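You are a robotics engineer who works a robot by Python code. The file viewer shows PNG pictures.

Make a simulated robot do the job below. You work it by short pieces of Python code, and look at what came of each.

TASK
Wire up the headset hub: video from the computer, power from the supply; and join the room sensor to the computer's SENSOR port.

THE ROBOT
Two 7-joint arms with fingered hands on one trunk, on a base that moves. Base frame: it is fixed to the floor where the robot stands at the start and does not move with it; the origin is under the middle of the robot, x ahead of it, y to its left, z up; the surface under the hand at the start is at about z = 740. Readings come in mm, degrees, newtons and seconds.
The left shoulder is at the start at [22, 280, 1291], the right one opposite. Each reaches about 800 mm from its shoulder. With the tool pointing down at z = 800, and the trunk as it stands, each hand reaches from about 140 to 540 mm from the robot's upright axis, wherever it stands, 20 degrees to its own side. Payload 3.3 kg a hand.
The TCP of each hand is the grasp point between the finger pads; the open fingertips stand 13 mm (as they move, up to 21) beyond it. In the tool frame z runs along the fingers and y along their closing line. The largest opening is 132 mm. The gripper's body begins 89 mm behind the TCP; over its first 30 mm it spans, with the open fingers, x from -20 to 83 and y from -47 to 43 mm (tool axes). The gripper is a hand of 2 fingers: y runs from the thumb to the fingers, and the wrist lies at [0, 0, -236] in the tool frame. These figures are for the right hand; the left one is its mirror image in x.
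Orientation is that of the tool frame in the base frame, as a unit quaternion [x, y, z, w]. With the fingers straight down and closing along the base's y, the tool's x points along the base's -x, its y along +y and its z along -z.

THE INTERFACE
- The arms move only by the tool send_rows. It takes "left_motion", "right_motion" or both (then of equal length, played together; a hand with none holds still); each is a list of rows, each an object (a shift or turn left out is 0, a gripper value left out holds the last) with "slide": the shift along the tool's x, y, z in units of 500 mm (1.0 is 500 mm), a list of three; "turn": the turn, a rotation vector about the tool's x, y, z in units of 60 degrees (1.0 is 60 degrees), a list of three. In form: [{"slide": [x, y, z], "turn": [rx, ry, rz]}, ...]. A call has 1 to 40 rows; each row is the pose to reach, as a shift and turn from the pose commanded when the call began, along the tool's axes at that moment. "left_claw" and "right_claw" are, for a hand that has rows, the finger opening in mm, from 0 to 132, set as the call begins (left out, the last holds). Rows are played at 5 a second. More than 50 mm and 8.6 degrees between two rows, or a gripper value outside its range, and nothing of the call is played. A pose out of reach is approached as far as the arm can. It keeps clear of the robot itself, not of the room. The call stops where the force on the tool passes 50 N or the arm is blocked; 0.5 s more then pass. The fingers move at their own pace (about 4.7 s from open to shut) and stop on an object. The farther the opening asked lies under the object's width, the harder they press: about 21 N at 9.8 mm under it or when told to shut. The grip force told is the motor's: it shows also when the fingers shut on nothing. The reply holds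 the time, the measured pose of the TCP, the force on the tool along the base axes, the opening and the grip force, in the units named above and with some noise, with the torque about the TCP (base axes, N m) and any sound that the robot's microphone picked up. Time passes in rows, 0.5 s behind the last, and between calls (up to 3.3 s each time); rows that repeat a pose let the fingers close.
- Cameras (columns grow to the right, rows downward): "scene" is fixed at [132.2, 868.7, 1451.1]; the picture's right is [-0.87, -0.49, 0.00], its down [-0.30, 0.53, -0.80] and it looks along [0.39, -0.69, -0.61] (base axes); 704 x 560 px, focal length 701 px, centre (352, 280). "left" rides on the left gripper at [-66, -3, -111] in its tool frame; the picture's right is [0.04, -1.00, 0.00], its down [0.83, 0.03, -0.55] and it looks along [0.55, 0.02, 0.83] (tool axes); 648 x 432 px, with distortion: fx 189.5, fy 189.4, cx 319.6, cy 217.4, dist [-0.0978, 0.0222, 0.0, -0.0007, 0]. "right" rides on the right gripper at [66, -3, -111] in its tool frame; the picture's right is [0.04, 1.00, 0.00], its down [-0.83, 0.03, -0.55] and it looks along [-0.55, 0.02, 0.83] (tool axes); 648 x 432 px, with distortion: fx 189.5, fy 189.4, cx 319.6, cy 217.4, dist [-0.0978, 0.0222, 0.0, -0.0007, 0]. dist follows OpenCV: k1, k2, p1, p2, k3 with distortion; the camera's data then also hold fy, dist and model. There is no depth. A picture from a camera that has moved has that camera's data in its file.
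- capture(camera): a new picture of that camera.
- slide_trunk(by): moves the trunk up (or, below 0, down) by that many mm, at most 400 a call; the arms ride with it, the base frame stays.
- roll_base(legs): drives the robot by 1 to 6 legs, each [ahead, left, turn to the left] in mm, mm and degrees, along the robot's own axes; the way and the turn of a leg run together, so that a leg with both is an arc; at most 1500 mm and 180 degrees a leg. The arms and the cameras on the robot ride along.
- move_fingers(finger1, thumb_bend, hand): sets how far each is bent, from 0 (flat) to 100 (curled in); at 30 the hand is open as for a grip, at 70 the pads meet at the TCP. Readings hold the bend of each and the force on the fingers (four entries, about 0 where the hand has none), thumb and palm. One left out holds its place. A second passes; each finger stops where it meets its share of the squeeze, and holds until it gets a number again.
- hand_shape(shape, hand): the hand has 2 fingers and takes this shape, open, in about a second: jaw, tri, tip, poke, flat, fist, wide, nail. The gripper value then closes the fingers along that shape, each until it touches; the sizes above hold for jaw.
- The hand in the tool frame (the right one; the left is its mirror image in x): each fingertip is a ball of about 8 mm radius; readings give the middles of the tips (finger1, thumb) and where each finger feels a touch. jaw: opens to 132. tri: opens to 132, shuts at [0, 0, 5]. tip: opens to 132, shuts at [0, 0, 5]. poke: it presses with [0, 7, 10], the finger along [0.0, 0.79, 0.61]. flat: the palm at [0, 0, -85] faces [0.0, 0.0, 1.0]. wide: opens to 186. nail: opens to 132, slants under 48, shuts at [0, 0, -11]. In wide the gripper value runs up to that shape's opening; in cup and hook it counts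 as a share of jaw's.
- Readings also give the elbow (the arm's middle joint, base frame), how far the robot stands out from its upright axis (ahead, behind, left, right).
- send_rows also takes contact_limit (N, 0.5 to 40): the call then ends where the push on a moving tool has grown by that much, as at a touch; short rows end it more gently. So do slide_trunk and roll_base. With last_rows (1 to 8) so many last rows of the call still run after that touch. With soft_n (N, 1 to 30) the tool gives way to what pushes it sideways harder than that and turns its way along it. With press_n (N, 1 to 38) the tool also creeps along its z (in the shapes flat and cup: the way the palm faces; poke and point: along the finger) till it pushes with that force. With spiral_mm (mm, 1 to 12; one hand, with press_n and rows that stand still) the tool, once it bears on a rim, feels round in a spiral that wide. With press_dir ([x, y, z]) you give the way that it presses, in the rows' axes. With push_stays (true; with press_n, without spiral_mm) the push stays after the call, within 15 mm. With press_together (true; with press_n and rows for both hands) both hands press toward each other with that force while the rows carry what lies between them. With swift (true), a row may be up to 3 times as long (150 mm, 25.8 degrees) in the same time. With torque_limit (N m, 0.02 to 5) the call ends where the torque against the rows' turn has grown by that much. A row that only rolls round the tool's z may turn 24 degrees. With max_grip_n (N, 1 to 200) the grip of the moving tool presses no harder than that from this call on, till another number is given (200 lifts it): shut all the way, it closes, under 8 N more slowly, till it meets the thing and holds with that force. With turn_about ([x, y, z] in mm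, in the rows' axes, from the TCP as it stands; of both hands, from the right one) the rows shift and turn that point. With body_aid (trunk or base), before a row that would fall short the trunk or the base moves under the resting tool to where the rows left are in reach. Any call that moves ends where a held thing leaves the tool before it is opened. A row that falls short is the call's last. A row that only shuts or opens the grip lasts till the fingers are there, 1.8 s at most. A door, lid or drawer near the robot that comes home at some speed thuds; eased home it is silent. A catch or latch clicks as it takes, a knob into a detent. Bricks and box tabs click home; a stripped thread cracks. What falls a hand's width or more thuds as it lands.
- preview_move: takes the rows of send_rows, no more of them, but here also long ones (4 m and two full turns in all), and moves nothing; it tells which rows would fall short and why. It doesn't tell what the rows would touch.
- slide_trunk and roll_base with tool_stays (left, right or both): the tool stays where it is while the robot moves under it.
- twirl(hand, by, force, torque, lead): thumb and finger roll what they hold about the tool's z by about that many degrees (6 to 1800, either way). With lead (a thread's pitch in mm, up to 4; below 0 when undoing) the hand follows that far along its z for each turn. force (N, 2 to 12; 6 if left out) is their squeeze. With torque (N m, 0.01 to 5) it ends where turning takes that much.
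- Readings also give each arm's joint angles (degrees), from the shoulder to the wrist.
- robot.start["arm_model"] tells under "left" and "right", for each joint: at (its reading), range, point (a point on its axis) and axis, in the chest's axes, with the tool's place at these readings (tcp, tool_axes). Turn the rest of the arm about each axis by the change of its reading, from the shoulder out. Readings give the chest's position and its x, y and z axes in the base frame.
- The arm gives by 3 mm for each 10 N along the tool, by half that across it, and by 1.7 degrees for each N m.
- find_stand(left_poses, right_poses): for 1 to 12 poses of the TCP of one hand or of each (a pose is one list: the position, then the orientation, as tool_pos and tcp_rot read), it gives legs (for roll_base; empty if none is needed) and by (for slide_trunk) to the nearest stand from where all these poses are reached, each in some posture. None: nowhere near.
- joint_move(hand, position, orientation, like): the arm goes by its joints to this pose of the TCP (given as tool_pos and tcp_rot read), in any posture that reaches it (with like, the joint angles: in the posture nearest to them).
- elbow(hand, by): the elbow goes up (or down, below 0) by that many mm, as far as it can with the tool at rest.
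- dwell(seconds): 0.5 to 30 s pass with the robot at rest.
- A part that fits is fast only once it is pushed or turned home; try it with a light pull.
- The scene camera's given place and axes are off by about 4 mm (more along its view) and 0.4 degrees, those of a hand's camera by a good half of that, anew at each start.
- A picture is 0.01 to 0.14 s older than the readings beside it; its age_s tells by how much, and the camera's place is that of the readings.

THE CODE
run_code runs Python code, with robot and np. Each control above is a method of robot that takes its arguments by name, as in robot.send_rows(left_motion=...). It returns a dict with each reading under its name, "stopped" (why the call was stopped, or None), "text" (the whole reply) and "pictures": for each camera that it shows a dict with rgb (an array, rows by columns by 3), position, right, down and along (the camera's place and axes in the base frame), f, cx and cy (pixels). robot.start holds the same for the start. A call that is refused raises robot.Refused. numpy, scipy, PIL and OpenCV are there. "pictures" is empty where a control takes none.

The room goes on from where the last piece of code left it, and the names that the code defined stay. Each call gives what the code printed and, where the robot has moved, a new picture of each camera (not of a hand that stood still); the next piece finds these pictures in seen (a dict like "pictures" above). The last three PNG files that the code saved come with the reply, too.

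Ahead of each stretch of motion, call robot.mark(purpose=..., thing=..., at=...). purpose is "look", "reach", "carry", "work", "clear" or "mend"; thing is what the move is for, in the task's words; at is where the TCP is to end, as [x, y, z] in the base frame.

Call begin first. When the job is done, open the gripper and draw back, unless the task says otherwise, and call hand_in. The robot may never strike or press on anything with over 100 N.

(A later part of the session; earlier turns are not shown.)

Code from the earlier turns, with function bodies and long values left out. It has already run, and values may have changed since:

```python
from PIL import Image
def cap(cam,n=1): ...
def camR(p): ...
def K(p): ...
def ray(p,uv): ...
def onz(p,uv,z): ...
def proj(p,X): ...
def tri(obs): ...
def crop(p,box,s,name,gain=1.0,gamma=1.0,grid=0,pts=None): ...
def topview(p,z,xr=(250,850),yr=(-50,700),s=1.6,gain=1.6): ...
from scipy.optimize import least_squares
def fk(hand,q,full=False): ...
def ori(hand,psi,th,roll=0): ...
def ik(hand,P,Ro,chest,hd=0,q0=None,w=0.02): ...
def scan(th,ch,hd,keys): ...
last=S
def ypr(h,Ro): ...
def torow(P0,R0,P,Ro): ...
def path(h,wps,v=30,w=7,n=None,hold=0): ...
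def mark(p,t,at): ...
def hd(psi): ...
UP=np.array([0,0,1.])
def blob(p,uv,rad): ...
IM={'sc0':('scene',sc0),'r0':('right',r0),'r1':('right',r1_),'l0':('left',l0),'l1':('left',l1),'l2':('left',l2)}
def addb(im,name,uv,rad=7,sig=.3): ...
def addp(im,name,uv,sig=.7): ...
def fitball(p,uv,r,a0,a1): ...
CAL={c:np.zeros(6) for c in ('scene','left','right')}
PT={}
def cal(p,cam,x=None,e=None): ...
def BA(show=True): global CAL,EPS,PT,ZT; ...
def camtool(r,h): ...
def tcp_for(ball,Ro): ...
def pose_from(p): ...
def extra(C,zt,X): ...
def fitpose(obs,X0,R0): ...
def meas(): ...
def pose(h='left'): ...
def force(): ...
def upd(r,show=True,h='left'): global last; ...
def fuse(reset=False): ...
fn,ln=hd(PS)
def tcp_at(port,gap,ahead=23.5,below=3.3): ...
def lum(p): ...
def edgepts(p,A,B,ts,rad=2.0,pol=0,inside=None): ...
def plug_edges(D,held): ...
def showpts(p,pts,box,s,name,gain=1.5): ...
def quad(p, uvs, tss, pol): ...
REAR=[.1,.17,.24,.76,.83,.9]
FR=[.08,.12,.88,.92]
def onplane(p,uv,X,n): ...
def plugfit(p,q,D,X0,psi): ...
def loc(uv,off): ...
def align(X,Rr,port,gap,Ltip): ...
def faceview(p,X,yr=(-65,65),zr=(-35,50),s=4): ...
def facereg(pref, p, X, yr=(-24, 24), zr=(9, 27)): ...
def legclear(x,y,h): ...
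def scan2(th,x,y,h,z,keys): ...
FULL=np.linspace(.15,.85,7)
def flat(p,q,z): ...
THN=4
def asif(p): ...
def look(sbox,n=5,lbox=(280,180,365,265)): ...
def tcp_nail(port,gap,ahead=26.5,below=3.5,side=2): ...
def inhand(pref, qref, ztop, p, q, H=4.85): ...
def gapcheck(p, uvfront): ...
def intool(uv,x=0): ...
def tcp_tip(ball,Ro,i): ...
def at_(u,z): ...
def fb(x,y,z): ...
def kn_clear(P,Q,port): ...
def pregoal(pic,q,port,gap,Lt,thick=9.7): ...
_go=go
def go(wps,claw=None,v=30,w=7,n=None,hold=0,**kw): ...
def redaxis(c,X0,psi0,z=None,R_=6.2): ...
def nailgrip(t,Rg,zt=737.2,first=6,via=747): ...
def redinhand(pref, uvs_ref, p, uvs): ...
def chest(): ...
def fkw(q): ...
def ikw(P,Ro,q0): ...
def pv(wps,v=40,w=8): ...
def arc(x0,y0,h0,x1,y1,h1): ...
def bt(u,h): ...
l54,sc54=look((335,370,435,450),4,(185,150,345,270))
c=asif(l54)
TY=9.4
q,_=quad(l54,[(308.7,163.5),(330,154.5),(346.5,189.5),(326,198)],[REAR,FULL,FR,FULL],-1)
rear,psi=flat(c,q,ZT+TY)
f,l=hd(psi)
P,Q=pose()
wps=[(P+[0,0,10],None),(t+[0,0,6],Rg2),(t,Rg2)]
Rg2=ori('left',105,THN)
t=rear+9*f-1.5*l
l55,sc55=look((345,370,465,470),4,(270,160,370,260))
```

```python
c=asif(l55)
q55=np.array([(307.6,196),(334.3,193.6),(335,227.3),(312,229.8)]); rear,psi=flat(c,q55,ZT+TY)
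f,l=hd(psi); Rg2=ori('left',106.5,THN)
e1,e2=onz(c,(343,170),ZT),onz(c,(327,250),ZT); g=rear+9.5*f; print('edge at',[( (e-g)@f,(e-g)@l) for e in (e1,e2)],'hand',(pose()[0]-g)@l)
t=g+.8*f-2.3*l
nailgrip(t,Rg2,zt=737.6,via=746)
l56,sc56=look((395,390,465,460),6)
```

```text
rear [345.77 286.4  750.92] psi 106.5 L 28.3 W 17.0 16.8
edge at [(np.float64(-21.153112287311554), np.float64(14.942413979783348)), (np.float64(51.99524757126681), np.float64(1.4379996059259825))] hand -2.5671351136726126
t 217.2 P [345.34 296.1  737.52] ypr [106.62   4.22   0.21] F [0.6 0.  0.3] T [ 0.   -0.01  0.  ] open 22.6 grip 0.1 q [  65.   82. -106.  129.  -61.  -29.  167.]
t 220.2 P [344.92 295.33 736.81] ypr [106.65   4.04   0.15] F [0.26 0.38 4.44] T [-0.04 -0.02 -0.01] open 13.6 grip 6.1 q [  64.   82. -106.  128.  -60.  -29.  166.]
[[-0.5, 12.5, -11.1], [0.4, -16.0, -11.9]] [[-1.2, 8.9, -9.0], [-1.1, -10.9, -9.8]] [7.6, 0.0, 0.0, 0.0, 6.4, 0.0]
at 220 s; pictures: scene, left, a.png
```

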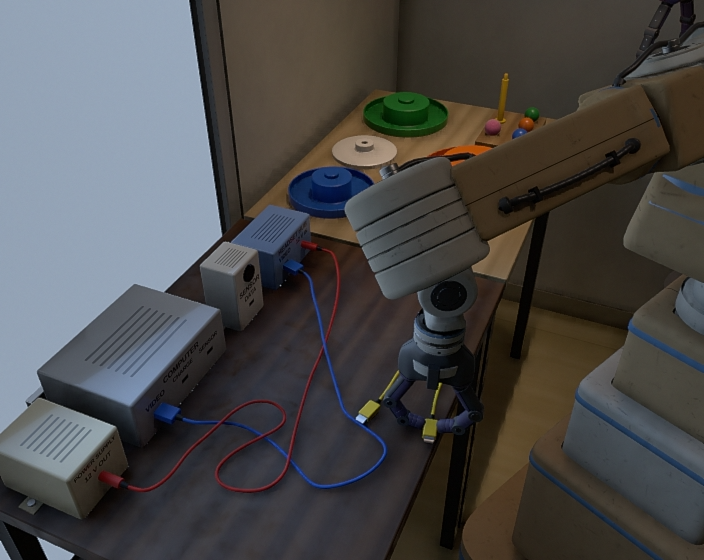

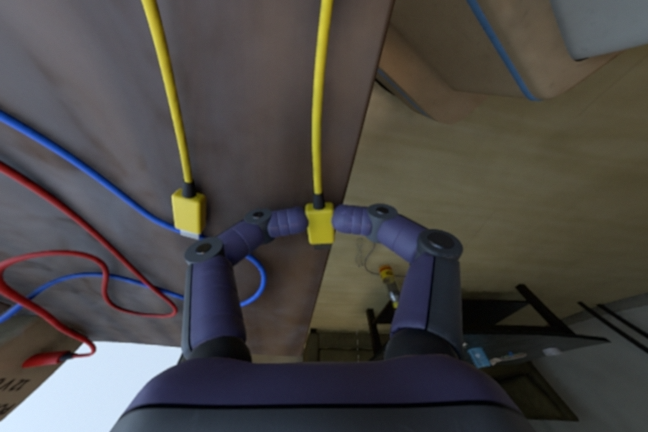

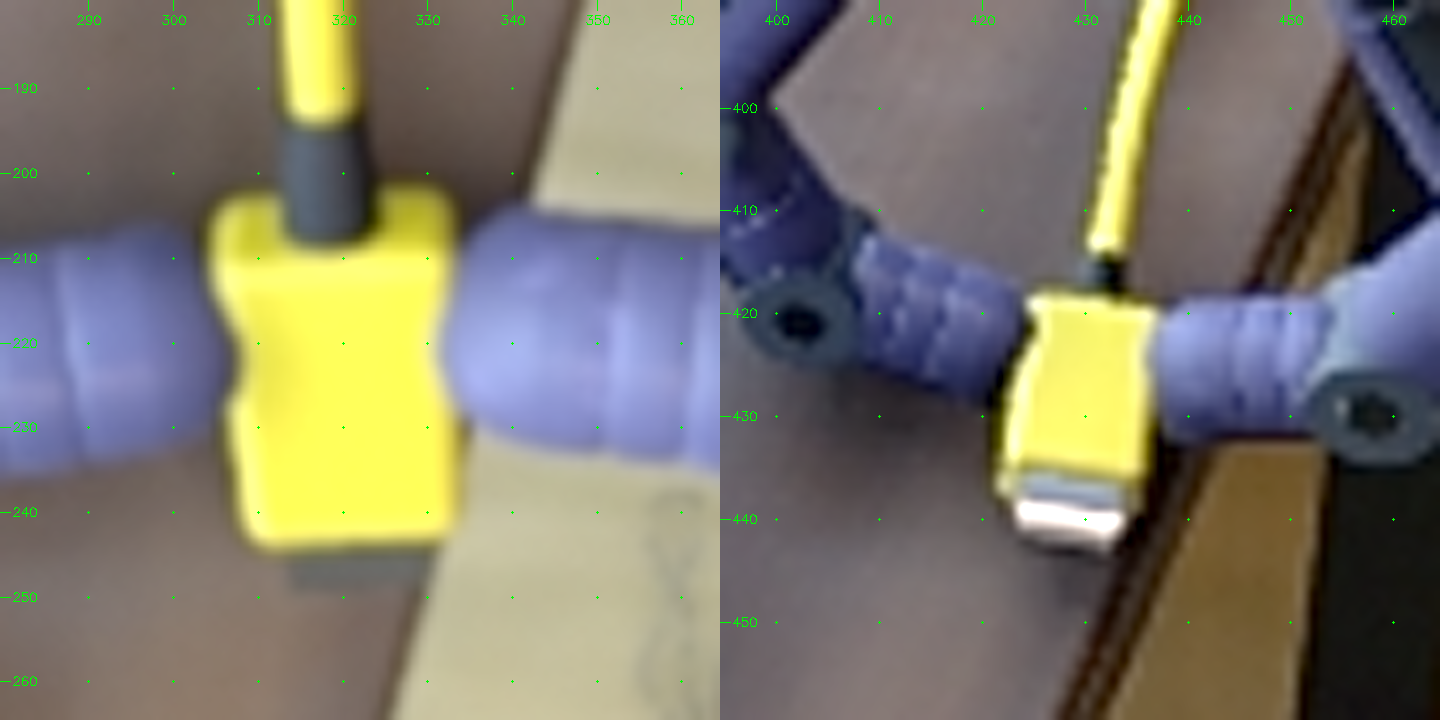

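```python
z0=meas()[0][2];P,Q=pose()
_go([(P,None)],n=2,hold=3,claw=0,press_n=4,max_grip_n=200); Ztab=(meas()[0][2]+z0)/2
P,Q=pose(); Rp=ori('left',5,THN)
t=tcp_nail(PT['compS'],11,28,3,1.5); t[2]=Ztab+32.45-4.7+.8
wps=[(P+[5,1,16],ori('left',99,THN)),([450,315,788],ori('left',55,THN)),([570,334,785],ori('left',12,THN)),(t,Rp)]
mark('carry','sensor lead plug to computer SENSOR',t)
go(wps,v=16,w=6)
print(last['left_fingertips'],last.get('left_touch'),last['left_finger forces'])
l57,sc57=look((185,315,265,395),8)
```

```text
t 221.4 P [344.89 295.18 736.71] ypr [106.73   4.04   0.13] F [-0.02  0.69  3.94] T [ 0.   -0.06  0.04] open 12.8 grip 21.3 q [  64.   82. -106.  128.  -60.  -29.  166.]
t 227.5 P [622.73 340.39 765.14] ypr [ 5.18  4.28 -0.03] F [ 0.4 -0.4 -0.7] T [-0.01  0.06  0.02] open 11.2 grip 20.4 q [  80.   58. -102.   55.  -64.    5.   24.]
[[0.0, 12.5, -11.1], [0.3, -15.1, -11.6]] [[-1.7, 8.0, -8.0], [0.3, -8.5, -9.1]] [17.4, 0.1, 0.1, 0.0, 17.4, 0.0]
at 228 s; pictures: scene, left, a.png
```

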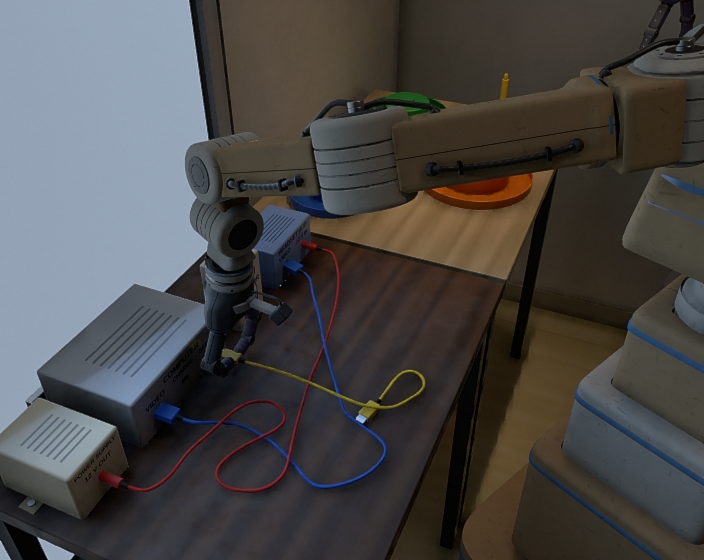

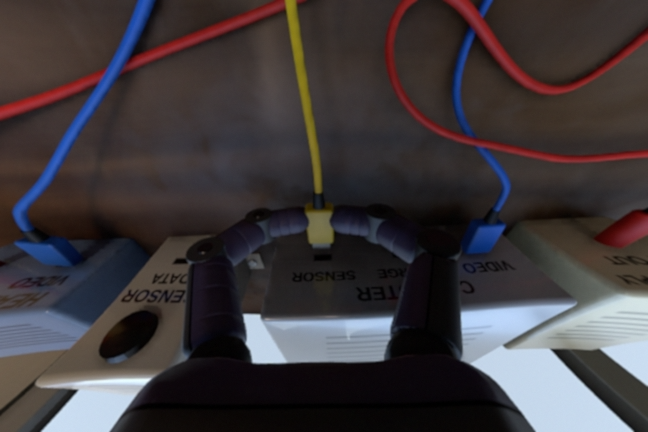

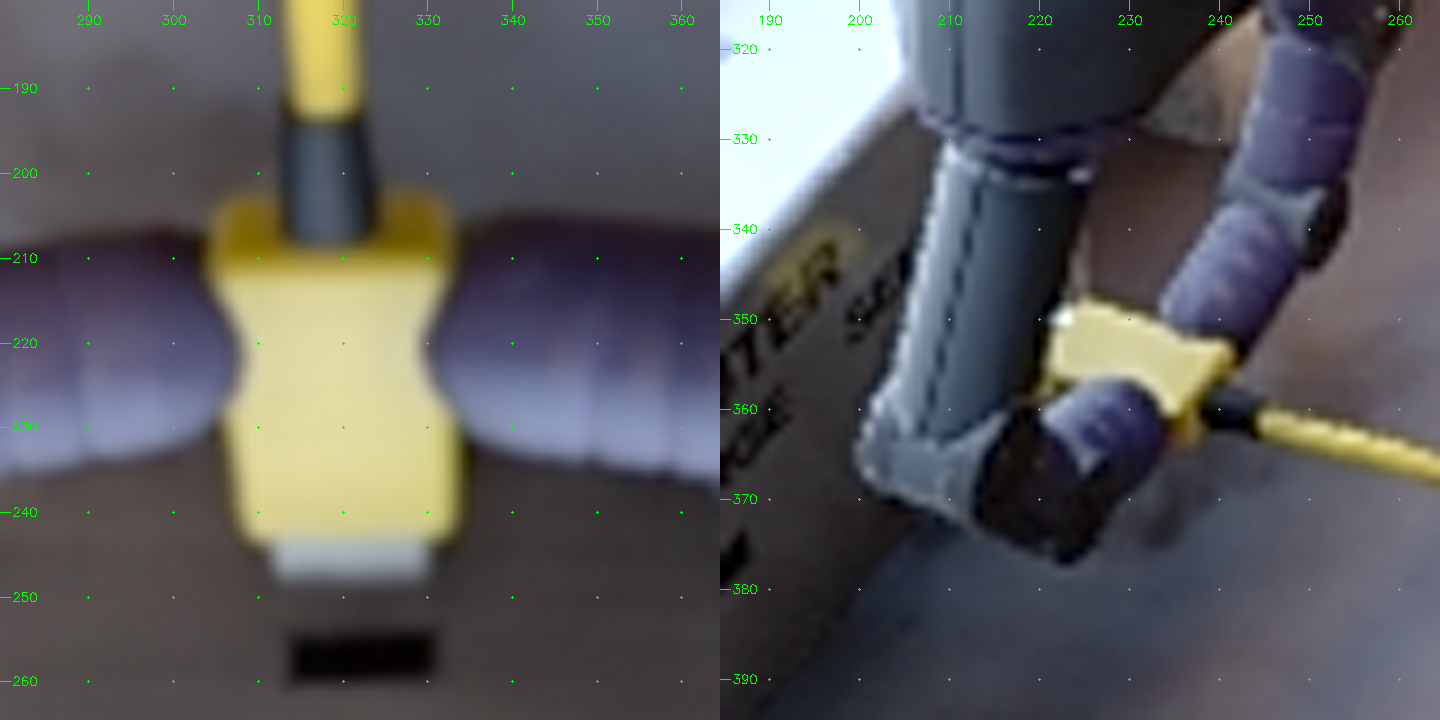

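```python
IM['l57']=('left',l57); uvp=addb('l57','compS',(322.4,257.2),(13,6))
BA(False);print(CAL['left'],ZT,PT['compS'],EPS['l57'])
c56=cal(l56,'left'); c56['position']=c56['position']+[0,0,736.75-pose_from(l56)[0][2]]; c57=cal(l57,'left',e=EPS['l57'])
q56=np.array([(304.3,210.5),(333.3,208.7),(333.5,243.0),(308.3,244.6)]); q57=np.array([(304.2,211.2),(333.3,209.9),(333.5,243.4),(307.8,244.3)])
flat(c56,q56,ZT+TY)
X,Rr=inhand(c56,q56,ZT+TY,c57,q57,TY/2)
tp=onz(c57,(321,248.3),(X+Rr.apply([36,0,1.7]))[2]); Lt=Rr.inv().apply(tp-X);print('tip',Lt)
port=onplane(c57,uvp,PT['compS'],fn)
t,Qi=align(X+Rr.apply([0,Lt[1],0]),Rr,port,3,Lt[0]);print(t,ypr('left',Qi),pose()[0],Ztab+32.45-4.7)
```

```text
[ 0.34 -0.57  3.42 -0.09  0.11  0.11] 741.5578016115728 [661.29 345.22 774.07] [-0.11  0.03 -0.01 -0.   -0.01  0.  ]
rear [346.95 286.2  750.96] psi 107.1 L 28.0 W 16.8 16.9
psi0 108.1 slip [ 0.22 -0.06  0.27  1.39  1.5  -0.33]
tip [35.84 -0.68  1.71]
plug ypr [6.29 1.22 1.24] port-tip (fwd,left,up) [12.07  0.59 -0.47]
[632.14 341.76 764.31] [ 4.62  5.43 -1.23] [622.98 340.22 765.34] 764.5086218280256
at 228 s; pictures: none, as the robot has not moved
```

```python
t[2]=765.3; Qi=ori('left',4.9,5,-.6); Pface=t+3*fn
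mark('work','push sensor lead plug into computer SENSOR',Pface+10*fn)
go([(t,Qi),(Pface+6*fn,Qi)],v=1.6,contact_limit=3)
print('in',(meas()[0]-Pface)@np.array([fn,ln,UP]).T,last['left_fingertips'],last['left_finger forces'])
l58,sc58=look((185,315,265,395),8)
```

```text
t 230.4 P [635.93 343.02 764.71] ypr [ 5.12  4.82 -0.42] F [-0.1  0.7  0.9] T [-0.02 -0.03  0.  ] open 11.3 grip 21.4 q [  80.   55. -102.   48.  -64.    8.   21.]
    ["stopped in row 12 (left hand): the force on the tool changed by as much as was asked; the commanded pose now lies on the row's line, as far along as the tool got"]
in [ 0.9   0.87 -0.59] [[0.0, 12.5, -11.1], [0.3, -15.1, -11.6]] [18.2, 0.0, 0.0, 0.0, 17.9, 0.0]
at 230 s; pictures: scene, left, a.png
```

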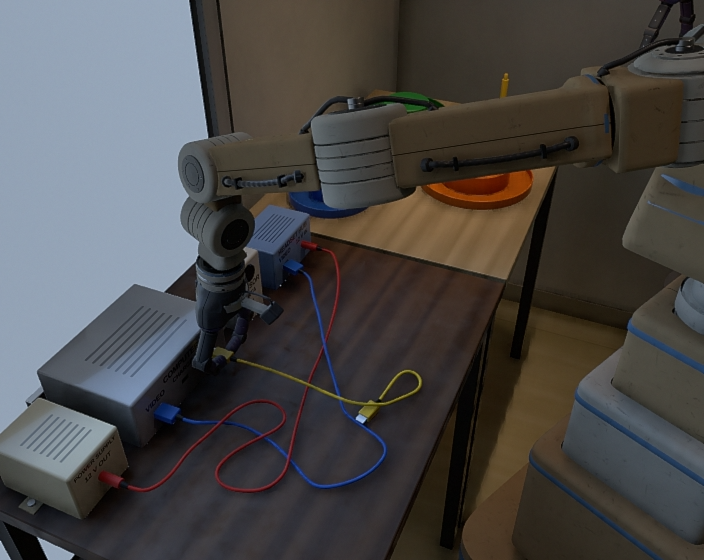

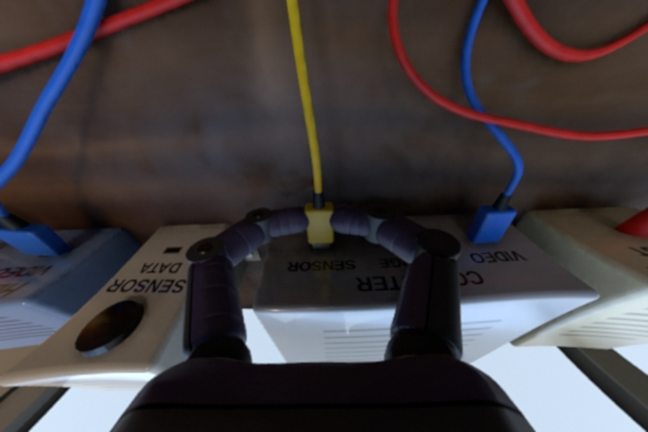

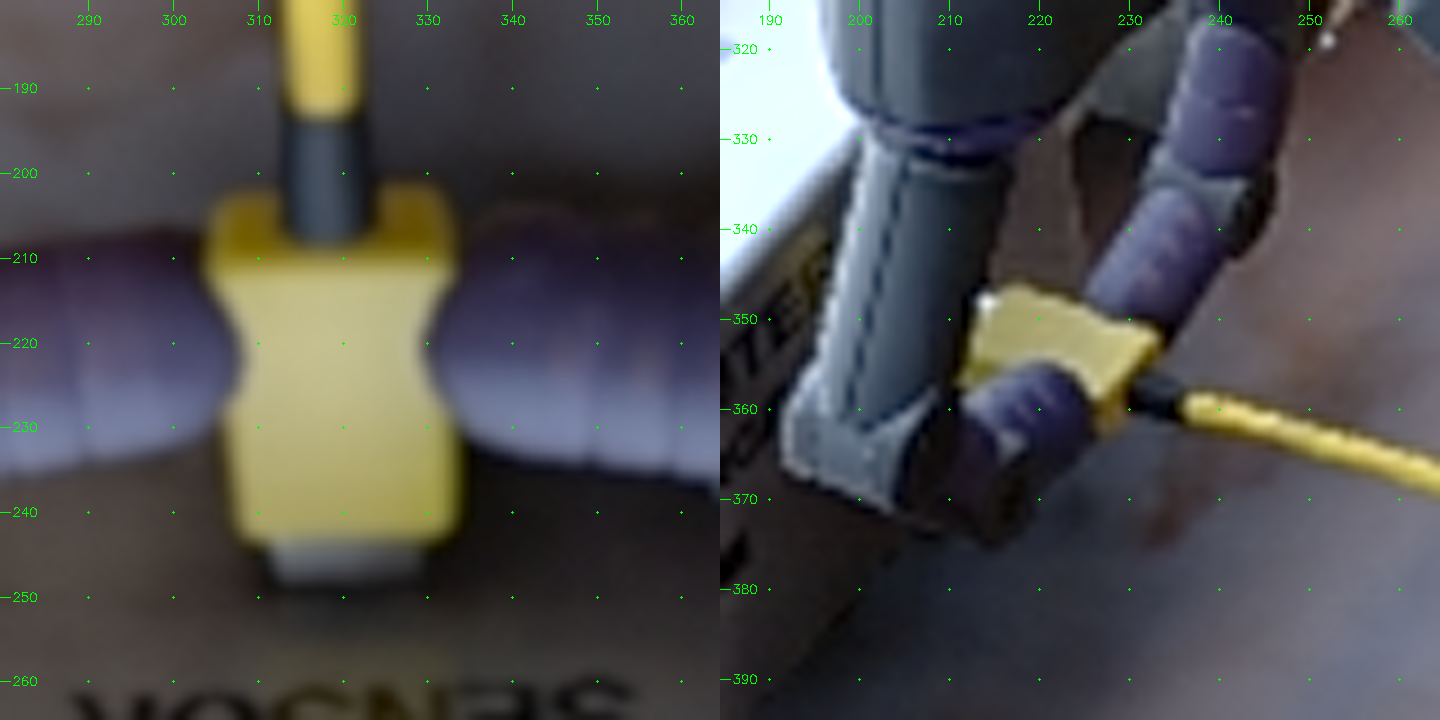

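```python
P,Q=pose(); P1=P+.4*UP
go([(P1+.5*fn,None),(P1+13*fn,None)],v=1.1,contact_limit=14)
print('in',(meas()[0]-Pface)@np.array([fn,ln,UP]).T,last['left_fingertips'],last['left_finger forces'])
l59,sc59=look((185,315,265,395),8)
crop(sc59,(330,355,440,445),10,'b.png',1.2,.9,10)
```

```text
t 233.6 P [644.74 344.09 765.26] ypr [ 4.96  4.5  -0.57] F [-10.2  -4.2   0.2] T [ 0.04 -0.09 -0.04] open 11.3 grip 21.0 q [  80.   50. -105.   39.  -64.   12.   18.]
    ['heard: snap']
in [ 9.77  1.05 -0.04] [[0.0, 12.5, -11.1], [0.3, -15.1, -11.6]] [19.7, 0.0, 0.0, 0.1, 17.0, 0.0]
at 234 s; pictures: scene, left, a.png, b.png
```

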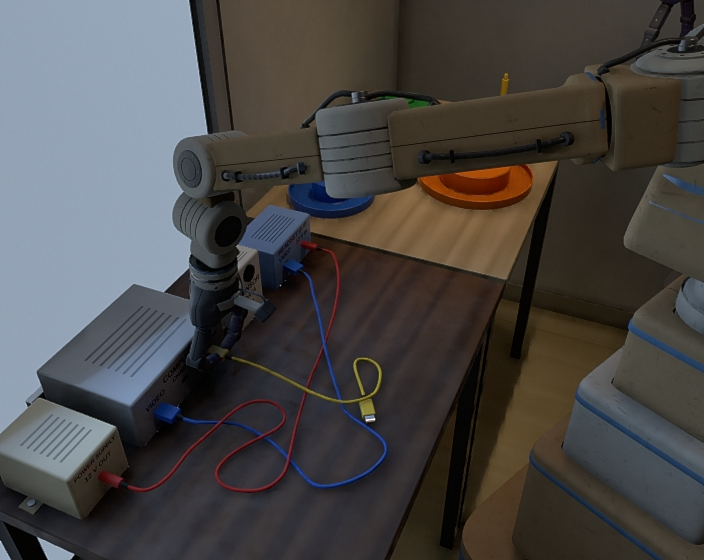

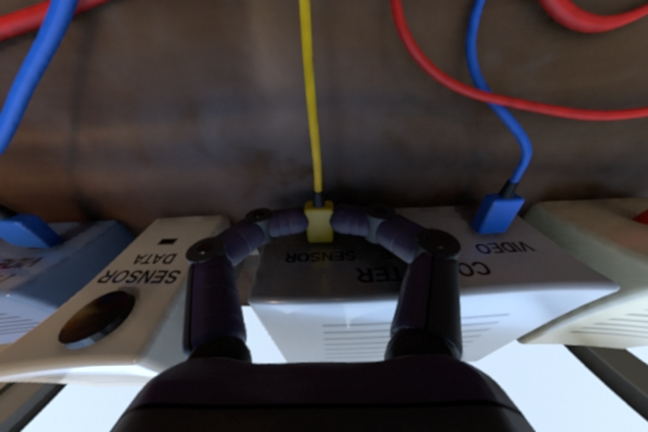

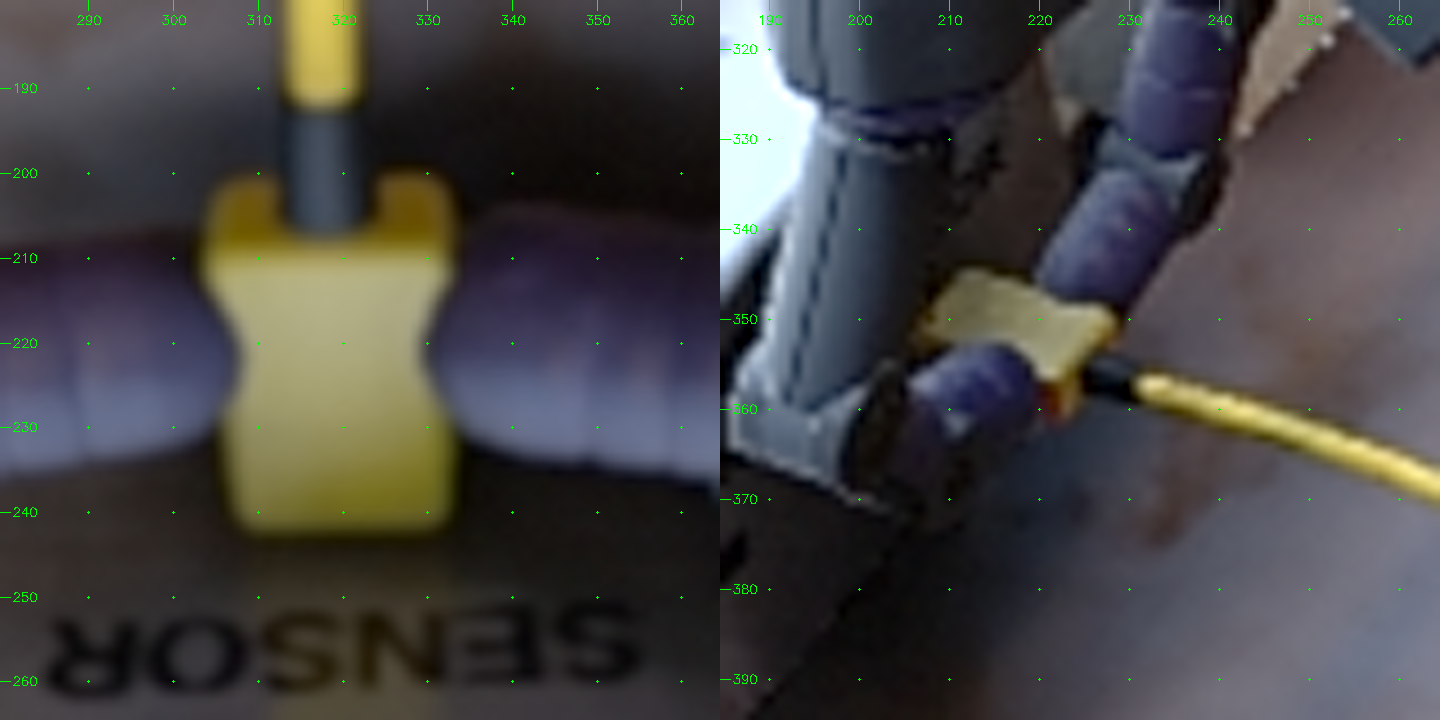

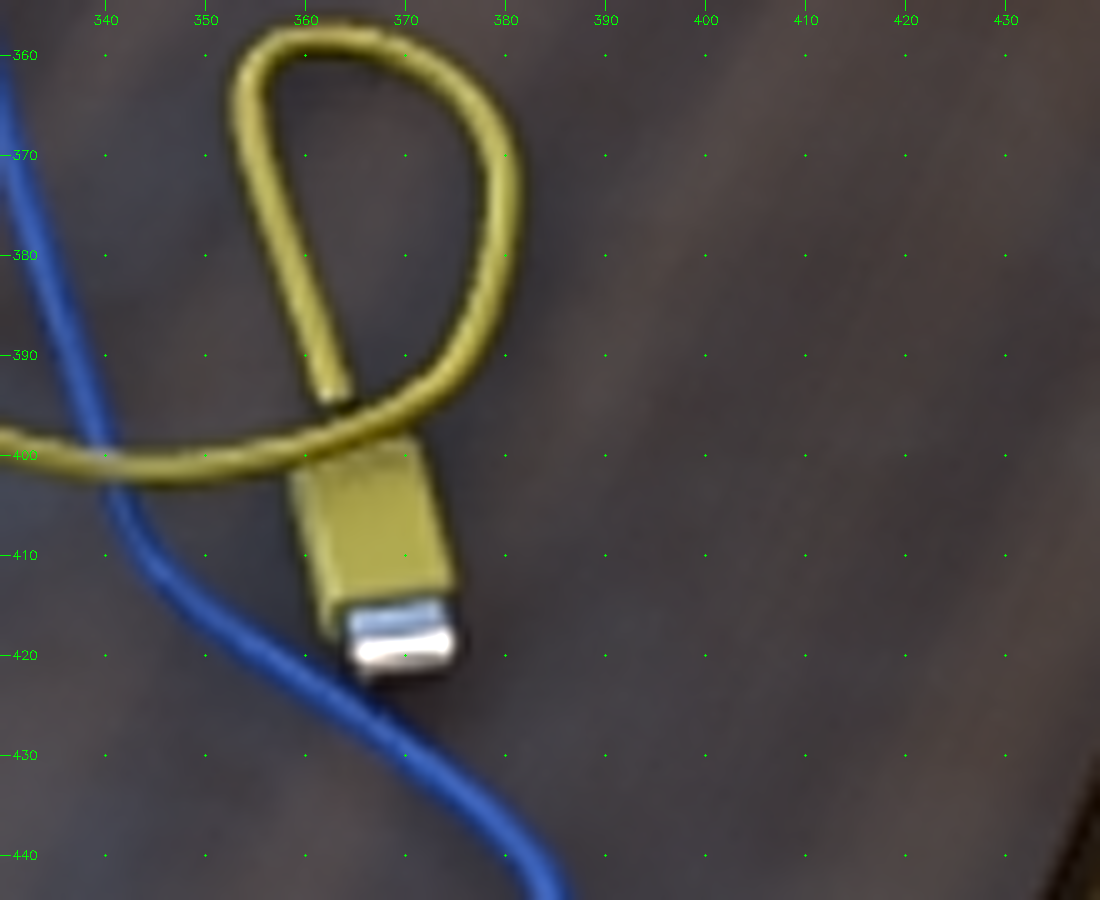

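```python
P,Q=pose()
mark('work','light pull on sensor lead plug',P-6*fn)
go([(P-6*fn-.8*ln,None)],v=1.5,hold=2)
print('in',(meas()[0]-Pface)@np.array([fn,ln,UP]).T)
l60,sc60=look((185,315,265,395),6)
Image.fromarray(topview(cal(sc60,'scene'),ZT+7,(330,570),(170,400),4,1.4)).save('b.png')
```

```text
t 235.3 P [643.62 343.26 764.53] ypr [ 5.04  4.76 -0.72] F [4.07 0.65 0.67] T [0.01 0.03 0.01] open 11.2 grip 21.2 q [  80.   53. -103.   43.  -64.   10.   19.]
in [ 8.57  0.32 -0.77]
at 235 s; pictures: scene, a.png, b.png
```

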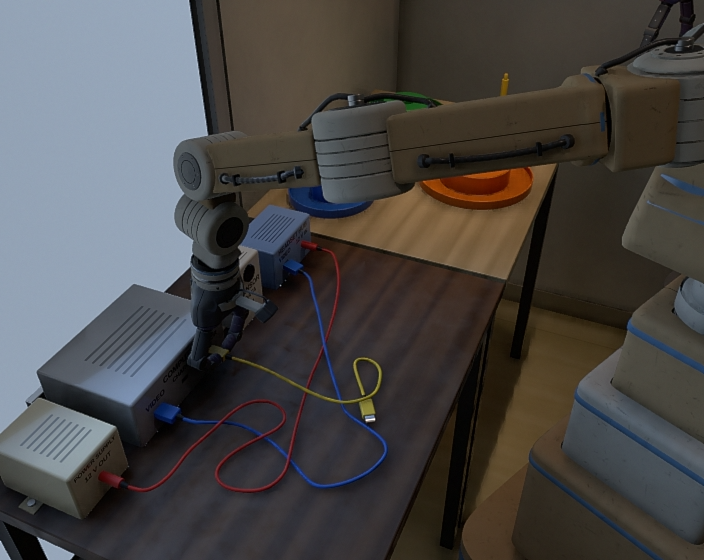

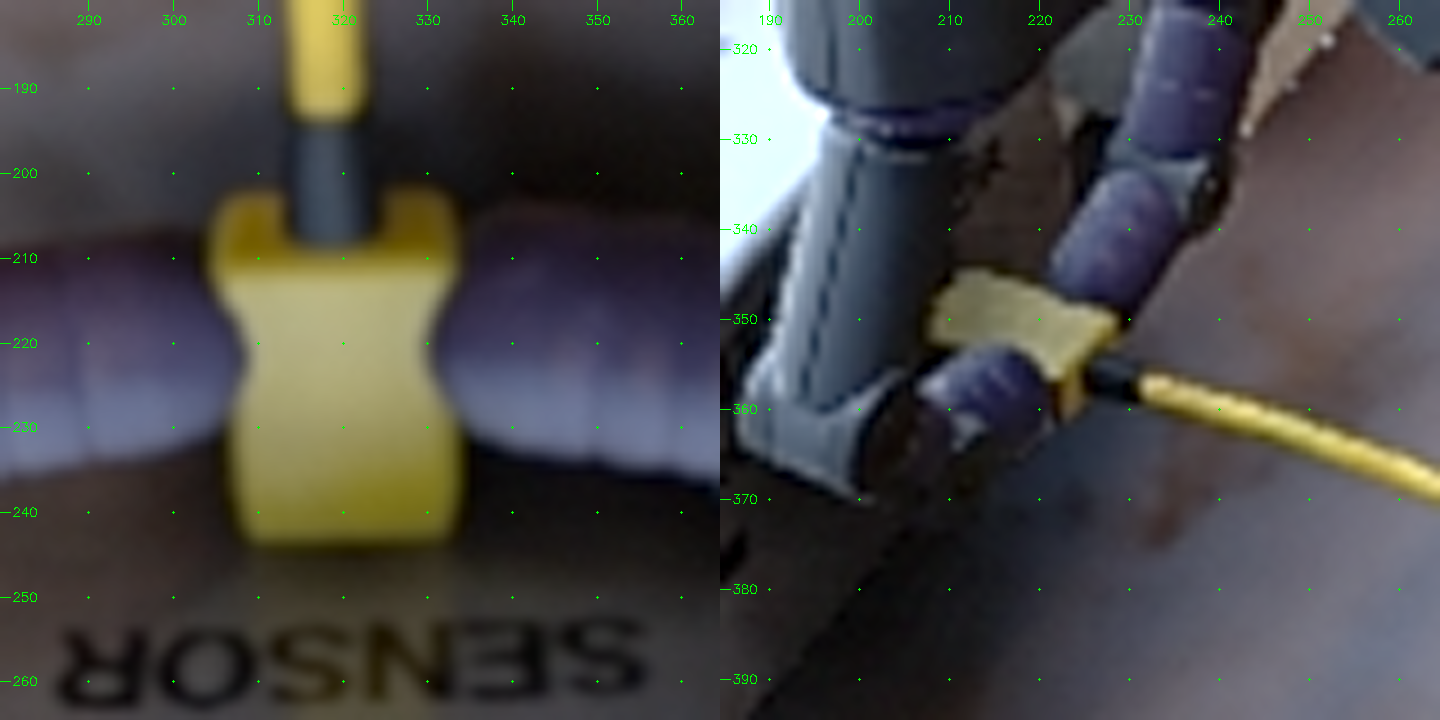

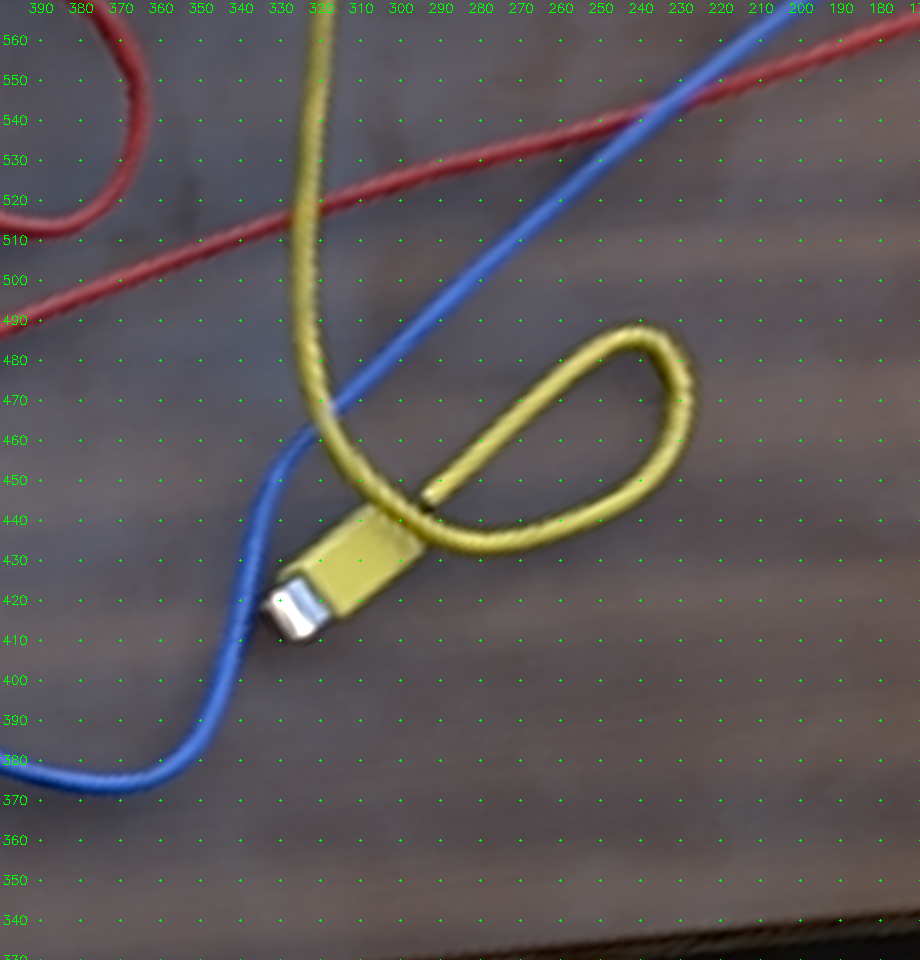

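```python
print(pose(), meas())
```

```text
(array([643.  , 342.83, 764.84]), Rotation.from_matrix(array([[ 0.99,  0.09,  0.09],
                            [ 0.09, -1.  , -0.  ],
                            [ 0.09,  0.01, -1.  ]]))) (array([643.62, 343.26, 764.53]), Rotation.from_matrix(array([[ 0.99,  0.09,  0.08],
                            [ 0.09, -1.  , -0.01],
                            [ 0.08,  0.01, -1.  ]])))
at 235 s; pictures: none, as the robot has not moved
```

```python
P,Q=pose()
mark('clear','sensor lead, computer end',P+1.3*fn-8*fn+30*UP)
go([(P+1.3*fn,None)],claw=28,n=2,hold=3)
print(last['left_fingertips'])
```

```text
t 237.7 P [643.82 343.99 766.4 ] ypr [ 5.02  4.67 -0.74] F [-0.02  0.1   0.34] T [-0.02 -0.01 -0.01] open 27.7 grip 0.1 q [  80.   52. -104.   42.  -64.   11.   19.]
[[0.1, 22.3, -11.1], [0.7, -22.0, -10.9]]
at 238 s; pictures: scene, left
```

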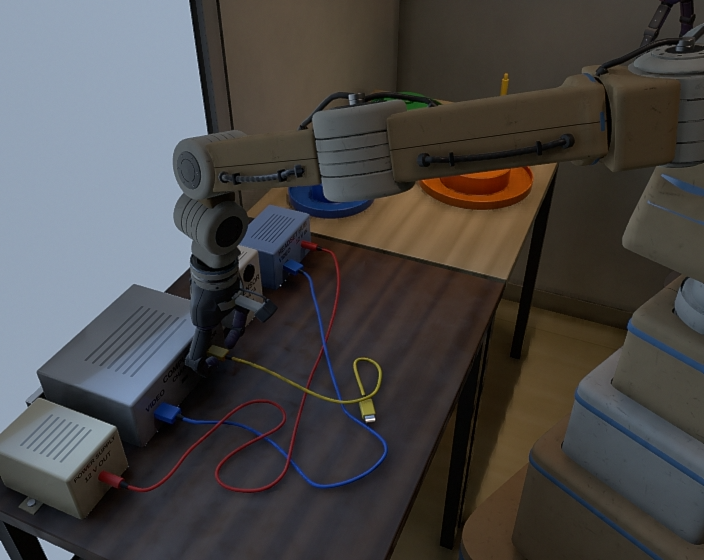

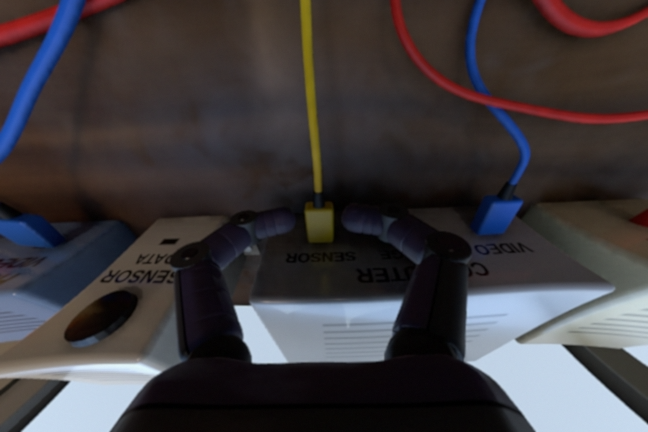

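```python
sc=cap('scene',12)
crop(sc,(310,335,410,445),9,'a.png',2.0,.75,10)
Image.fromarray(topview(cal(sc,'scene'),ZT+3,(340,560),(170,400),4,1.8)).save('b.png')
```

```text
at 238 s; pictures: a.png, b.png
```

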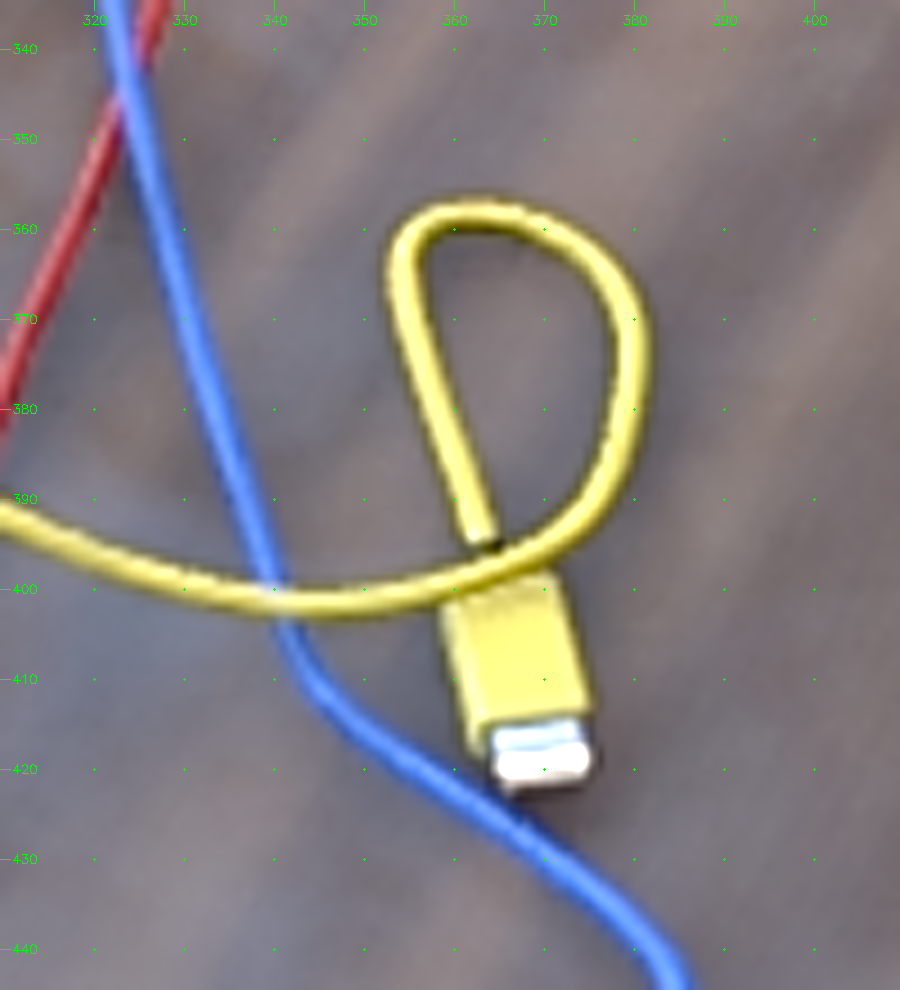

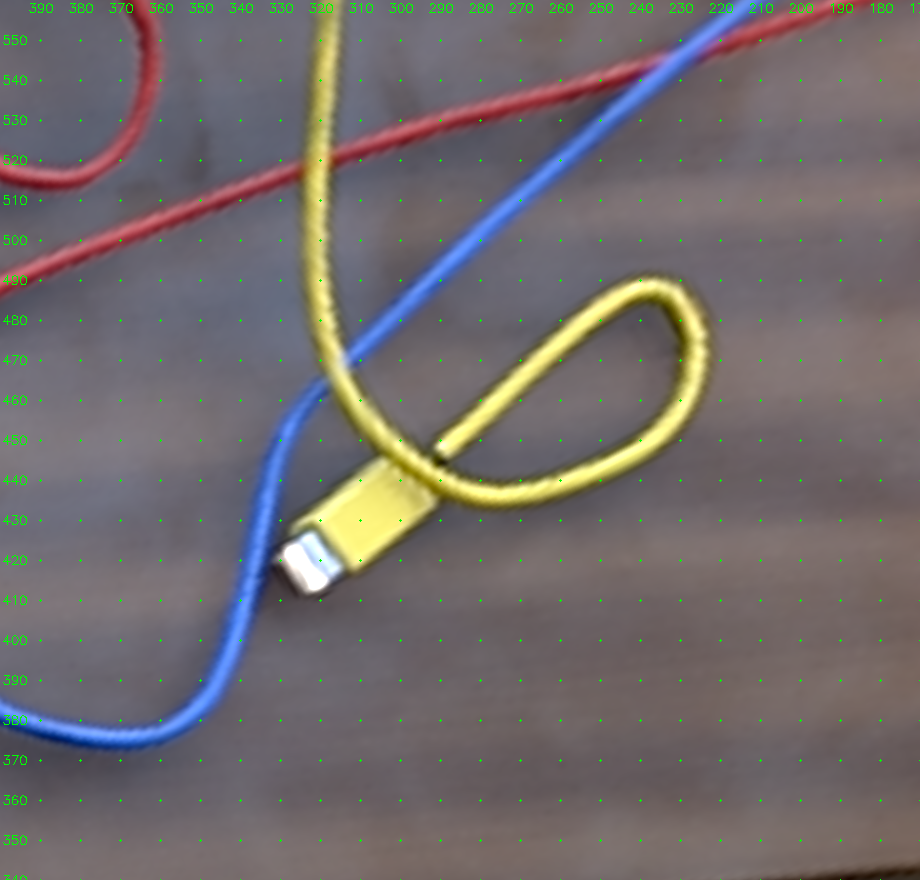

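```python
am=robot.start['arm_model']['left']
print(am)
scc=cal(sc,'scene')
q=np.array([(370.6,397.6),(358.3,401.2),(362.0,415.2),(374.6,412.2)])
rear,psi=flat(scc,q,ZT+TY)
f,l=hd(psi)
t=rear+11*f; t[2]=737.4
P,Q=pose()
for h in [100,110,120,128,-52,-80,-110]:
    Rg=ori('left',h,THN)
    print(h,pv([(P+30*UP,None),(t+50*UP,Rg),(t,Rg)]))
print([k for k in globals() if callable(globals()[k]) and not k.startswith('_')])
print(last['left_elbow'] if 'left_elbow' in last else last.keys())
```

```text
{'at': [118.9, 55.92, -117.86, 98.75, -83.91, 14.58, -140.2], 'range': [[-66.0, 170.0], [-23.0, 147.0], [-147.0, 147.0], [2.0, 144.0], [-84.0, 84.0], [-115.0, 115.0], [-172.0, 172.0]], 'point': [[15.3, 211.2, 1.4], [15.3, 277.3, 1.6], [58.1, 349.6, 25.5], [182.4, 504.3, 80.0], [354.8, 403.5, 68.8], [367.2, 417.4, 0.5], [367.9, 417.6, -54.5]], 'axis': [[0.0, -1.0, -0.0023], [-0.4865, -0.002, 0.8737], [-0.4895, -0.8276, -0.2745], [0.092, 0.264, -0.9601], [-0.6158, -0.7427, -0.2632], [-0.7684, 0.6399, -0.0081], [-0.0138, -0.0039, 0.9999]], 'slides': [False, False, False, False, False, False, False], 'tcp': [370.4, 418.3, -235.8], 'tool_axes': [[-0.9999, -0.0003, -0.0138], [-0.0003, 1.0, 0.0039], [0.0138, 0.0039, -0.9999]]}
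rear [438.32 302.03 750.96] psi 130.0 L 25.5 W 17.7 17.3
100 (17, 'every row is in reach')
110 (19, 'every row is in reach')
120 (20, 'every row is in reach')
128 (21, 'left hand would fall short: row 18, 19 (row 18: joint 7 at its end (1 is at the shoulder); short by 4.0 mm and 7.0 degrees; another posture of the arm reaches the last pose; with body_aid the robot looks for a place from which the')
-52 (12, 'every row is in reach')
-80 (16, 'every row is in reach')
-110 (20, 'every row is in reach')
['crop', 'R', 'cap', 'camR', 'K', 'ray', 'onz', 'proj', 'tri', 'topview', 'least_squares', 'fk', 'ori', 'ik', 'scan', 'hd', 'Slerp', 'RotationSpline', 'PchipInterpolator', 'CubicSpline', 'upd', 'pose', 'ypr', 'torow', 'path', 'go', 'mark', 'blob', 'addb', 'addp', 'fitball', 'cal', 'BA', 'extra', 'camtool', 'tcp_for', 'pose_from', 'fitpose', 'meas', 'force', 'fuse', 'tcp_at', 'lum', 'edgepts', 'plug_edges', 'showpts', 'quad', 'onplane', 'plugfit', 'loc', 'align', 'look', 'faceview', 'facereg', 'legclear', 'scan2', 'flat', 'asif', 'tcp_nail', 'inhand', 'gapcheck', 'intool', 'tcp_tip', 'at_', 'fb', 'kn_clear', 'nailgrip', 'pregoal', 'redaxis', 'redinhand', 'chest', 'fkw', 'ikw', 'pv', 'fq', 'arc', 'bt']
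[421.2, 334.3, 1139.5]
at 238 s; pictures: scene
```

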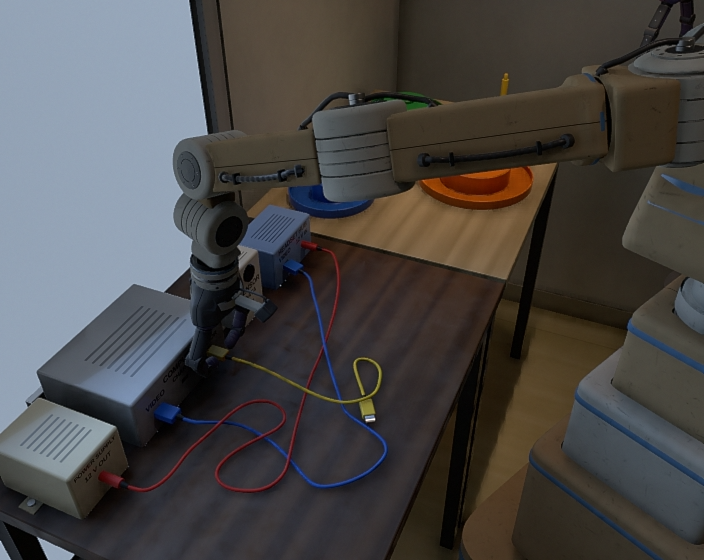

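```python
print(last['left_joint angles'], last["left joints allow a turn about the tool's z of"], chest(), last['trunk travel left (down, up)'])
rng=np.array(am['range'])
def ikfix(Pt,Ro,q3,q0,dz=0):
    def mk(x): return np.r_[x[:2],q3,x[2:]]
    def fn_(x):
        p,B,_=fkw(mk(x)); return np.r_[(p+dz*UP-Pt),(B.inv()*Ro).as_rotvec()*300]
    s=least_squares(fn_,np.r_[q0[:2],q0[3:]]); return mk(s.x),s.cost
q0=np.array([80,80,-104,100,-64,11,-150.])
for dz in [0,40,80]:
  for q3 in range(-125,-55,8):
    qq,c=ikfix(t,ori('left',130,THN),q3,q0,dz); print(dz,q3,qq.round(0),round(c,2),(fkw(qq)[2][3]+dz*UP).round())
tx=robot.preview_move(left_motion=path('left',[(P+30*UP,None),(t+50*UP,ori('left',130,THN)),(t,None)],40,8))['text']; print(tx)
print(robot.find_stand(left_poses=[list(map(float,np.r_[t,ori('left',130,THN).as_quat()]))])['text'])
```

```text
[80.0, 52.1, -103.7, 42.3, -64.1, 10.8, 18.8] [210.0, -180.0] (array([  59.2,  -59.8, 1184. ]), array([[ 0.94,  0.33,  0.03],
       [-0.33,  0.94, -0.01],
       [-0.03, -0.  ,  1.  ]])) [-466.0, 295.0]
0 -125 [  88.   75. -125.  108.  -58.  -12. -180.] 0.0 [ 351.  423. 1163.]
0 -117 [  82.   76. -117.  108.  -60.  -13. -180.] 0.0 [ 346.  425. 1157.]
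0 -109 [  76.   76. -109.  108.  -62.  -14. -181.] 0.0 [ 342.  427. 1151.]
0 -101 [  70.   77. -101.  108.  -64.  -14. -182.] 0.0 [ 339.  429. 1145.]
0 -93 [  63.   77.  -93.  107.  -66.  -15. -183.] 0.0 [ 336.  431. 1139.]
0 -85 [  57.   77.  -85.  107.  -68.  -16. -183.] 0.0 [ 332.  432. 1133.]
0 -77 [  50.   77.  -77.  107.  -70.  -17. -184.] 0.0 [ 329.  433. 1127.]
0 -69 [  44.   76.  -69.  107.  -72.  -17. -184.] 0.0 [ 326.  433. 1121.]
0 -61 [  37.   75.  -61.  106.  -74.  -18. -185.] 0.0 [ 322.  434. 1115.]
40 -125 [  80.   70. -125.  102.  -49.  -13. -182.] 0.0 [ 363.  409. 1185.]
40 -117 [  74.   71. -117.  102.  -52.  -14. -183.] 0.0 [ 357.  413. 1178.]
40 -109 [  68.   72. -109.  101.  -54.  -15. -184.] 0.0 [ 352.  416. 1171.]
40 -101 [  62.   73. -101.  101.  -57.  -16. -185.] 0.0 [ 347.  419. 1165.]
40 -93 [  56.   73.  -93.  101.  -59.  -16. -187.] 0.0 [ 342.  421. 1159.]
40 -85 [  50.   73.  -85.  100.  -61.  -17. -188.] 0.0 [ 337.  423. 1152.]
40 -77 [  44.   73.  -77.  100.  -63.  -19. -189.] 0.0 [ 333.  424. 1146.]
40 -69 [  38.   72.  -69.  100.  -65.  -20. -190.] 0.0 [ 328.  425. 1139.]
40 -61 [  32.   71.  -61.   99.  -68.  -21. -191.] 0.0 [ 323.  425. 1132.]
80 -125 [  72.   65. -125.   94.  -42.  -12. -183.] 0.0 [ 374.  393. 1202.]
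80 -117 [  67.   66. -117.   94.  -45.  -13. -185.] 0.0 [ 366.  398. 1195.]
80 -109 [  61.   67. -109.   94.  -47.  -14. -187.] 0.0 [ 360.  402. 1188.]
80 -101 [  56.   68. -101.   93.  -50.  -15. -189.] 0.0 [ 353.  406. 1182.]
80 -93 [  50.   68.  -93.   93.  -52.  -17. -191.] 0.0 [ 347.  408. 1175.]
80 -85 [  45.   68.  -85.   92.  -55.  -18. -192.] 0.0 [ 341.  411. 1169.]
80 -77 [  39.   68.  -77.   92.  -57.  -19. -194.] 0.0 [ 335.  412. 1162.]
80 -69 [  34.   67.  -69.   91.  -60.  -21. -195.] 0.0 [ 329.  414. 1155.]
80 -61 [  28.   67.  -61.   91.  -62.  -23. -197.] 0.0 [ 322.  414. 1147.]
left hand would fall short: row 19, 20, 21 (row 19: joint 5, 7 at its end (1 is at the shoulder); short by 4.0 mm and 8.0 degrees; another posture of the arm reaches the last pose; with body_aid the robot looks for a place from which the rows are in reach)
left fingertips at the last pose, as now bent (base frame): [[448.0, 324.0, 748.0], [414.0, 296.0, 748.0]]
legs: []
by: 0.0
at 238 s; pictures: scene
```

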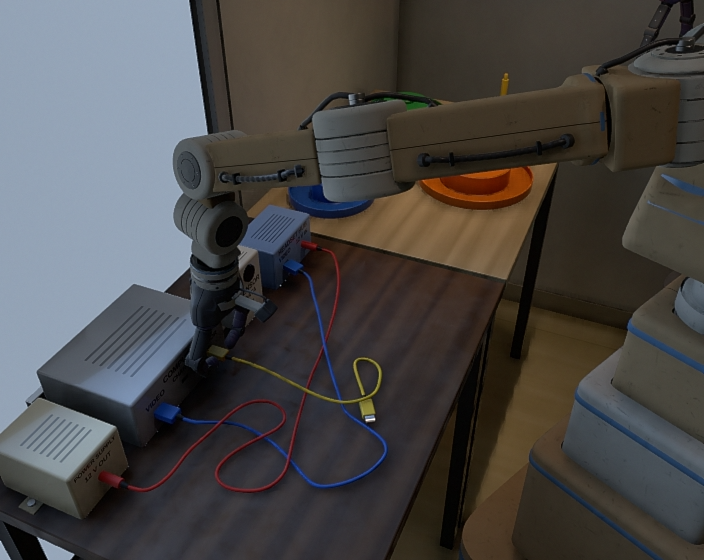

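```python
P,Q=pose()
Rg=ori('left',119,THN)
h=rear+11*f; h[2]=782
mark('reach','sensor lead, free plug',h)
wps=[(P-12*fn+24*UP,None),(P-75*fn+42*UP-5*ln,ori('left',25,THN)),(h+16*UP+np.array([25,3,0]),ori('left',106,THN)),(h,Rg)]
print(pv(wps))
go(wps,v=25,w=7,hold=1)
a,b=look((320,340,410,440),6,(230,60,410,260))
hov=asif(a)
```

```text
(19, 'every row is in reach')
t 242.7 P [430.86 309.74 783.14] ypr [118.77   4.09  -0.04] F [-0.6 -0.8  0.3] T [0.01 0.02 0.04] open 27.7 grip 0.2 q [ 67.  81. -87. 116. -76. -14. 172.]
at 243 s; pictures: scene, left, a.png
```

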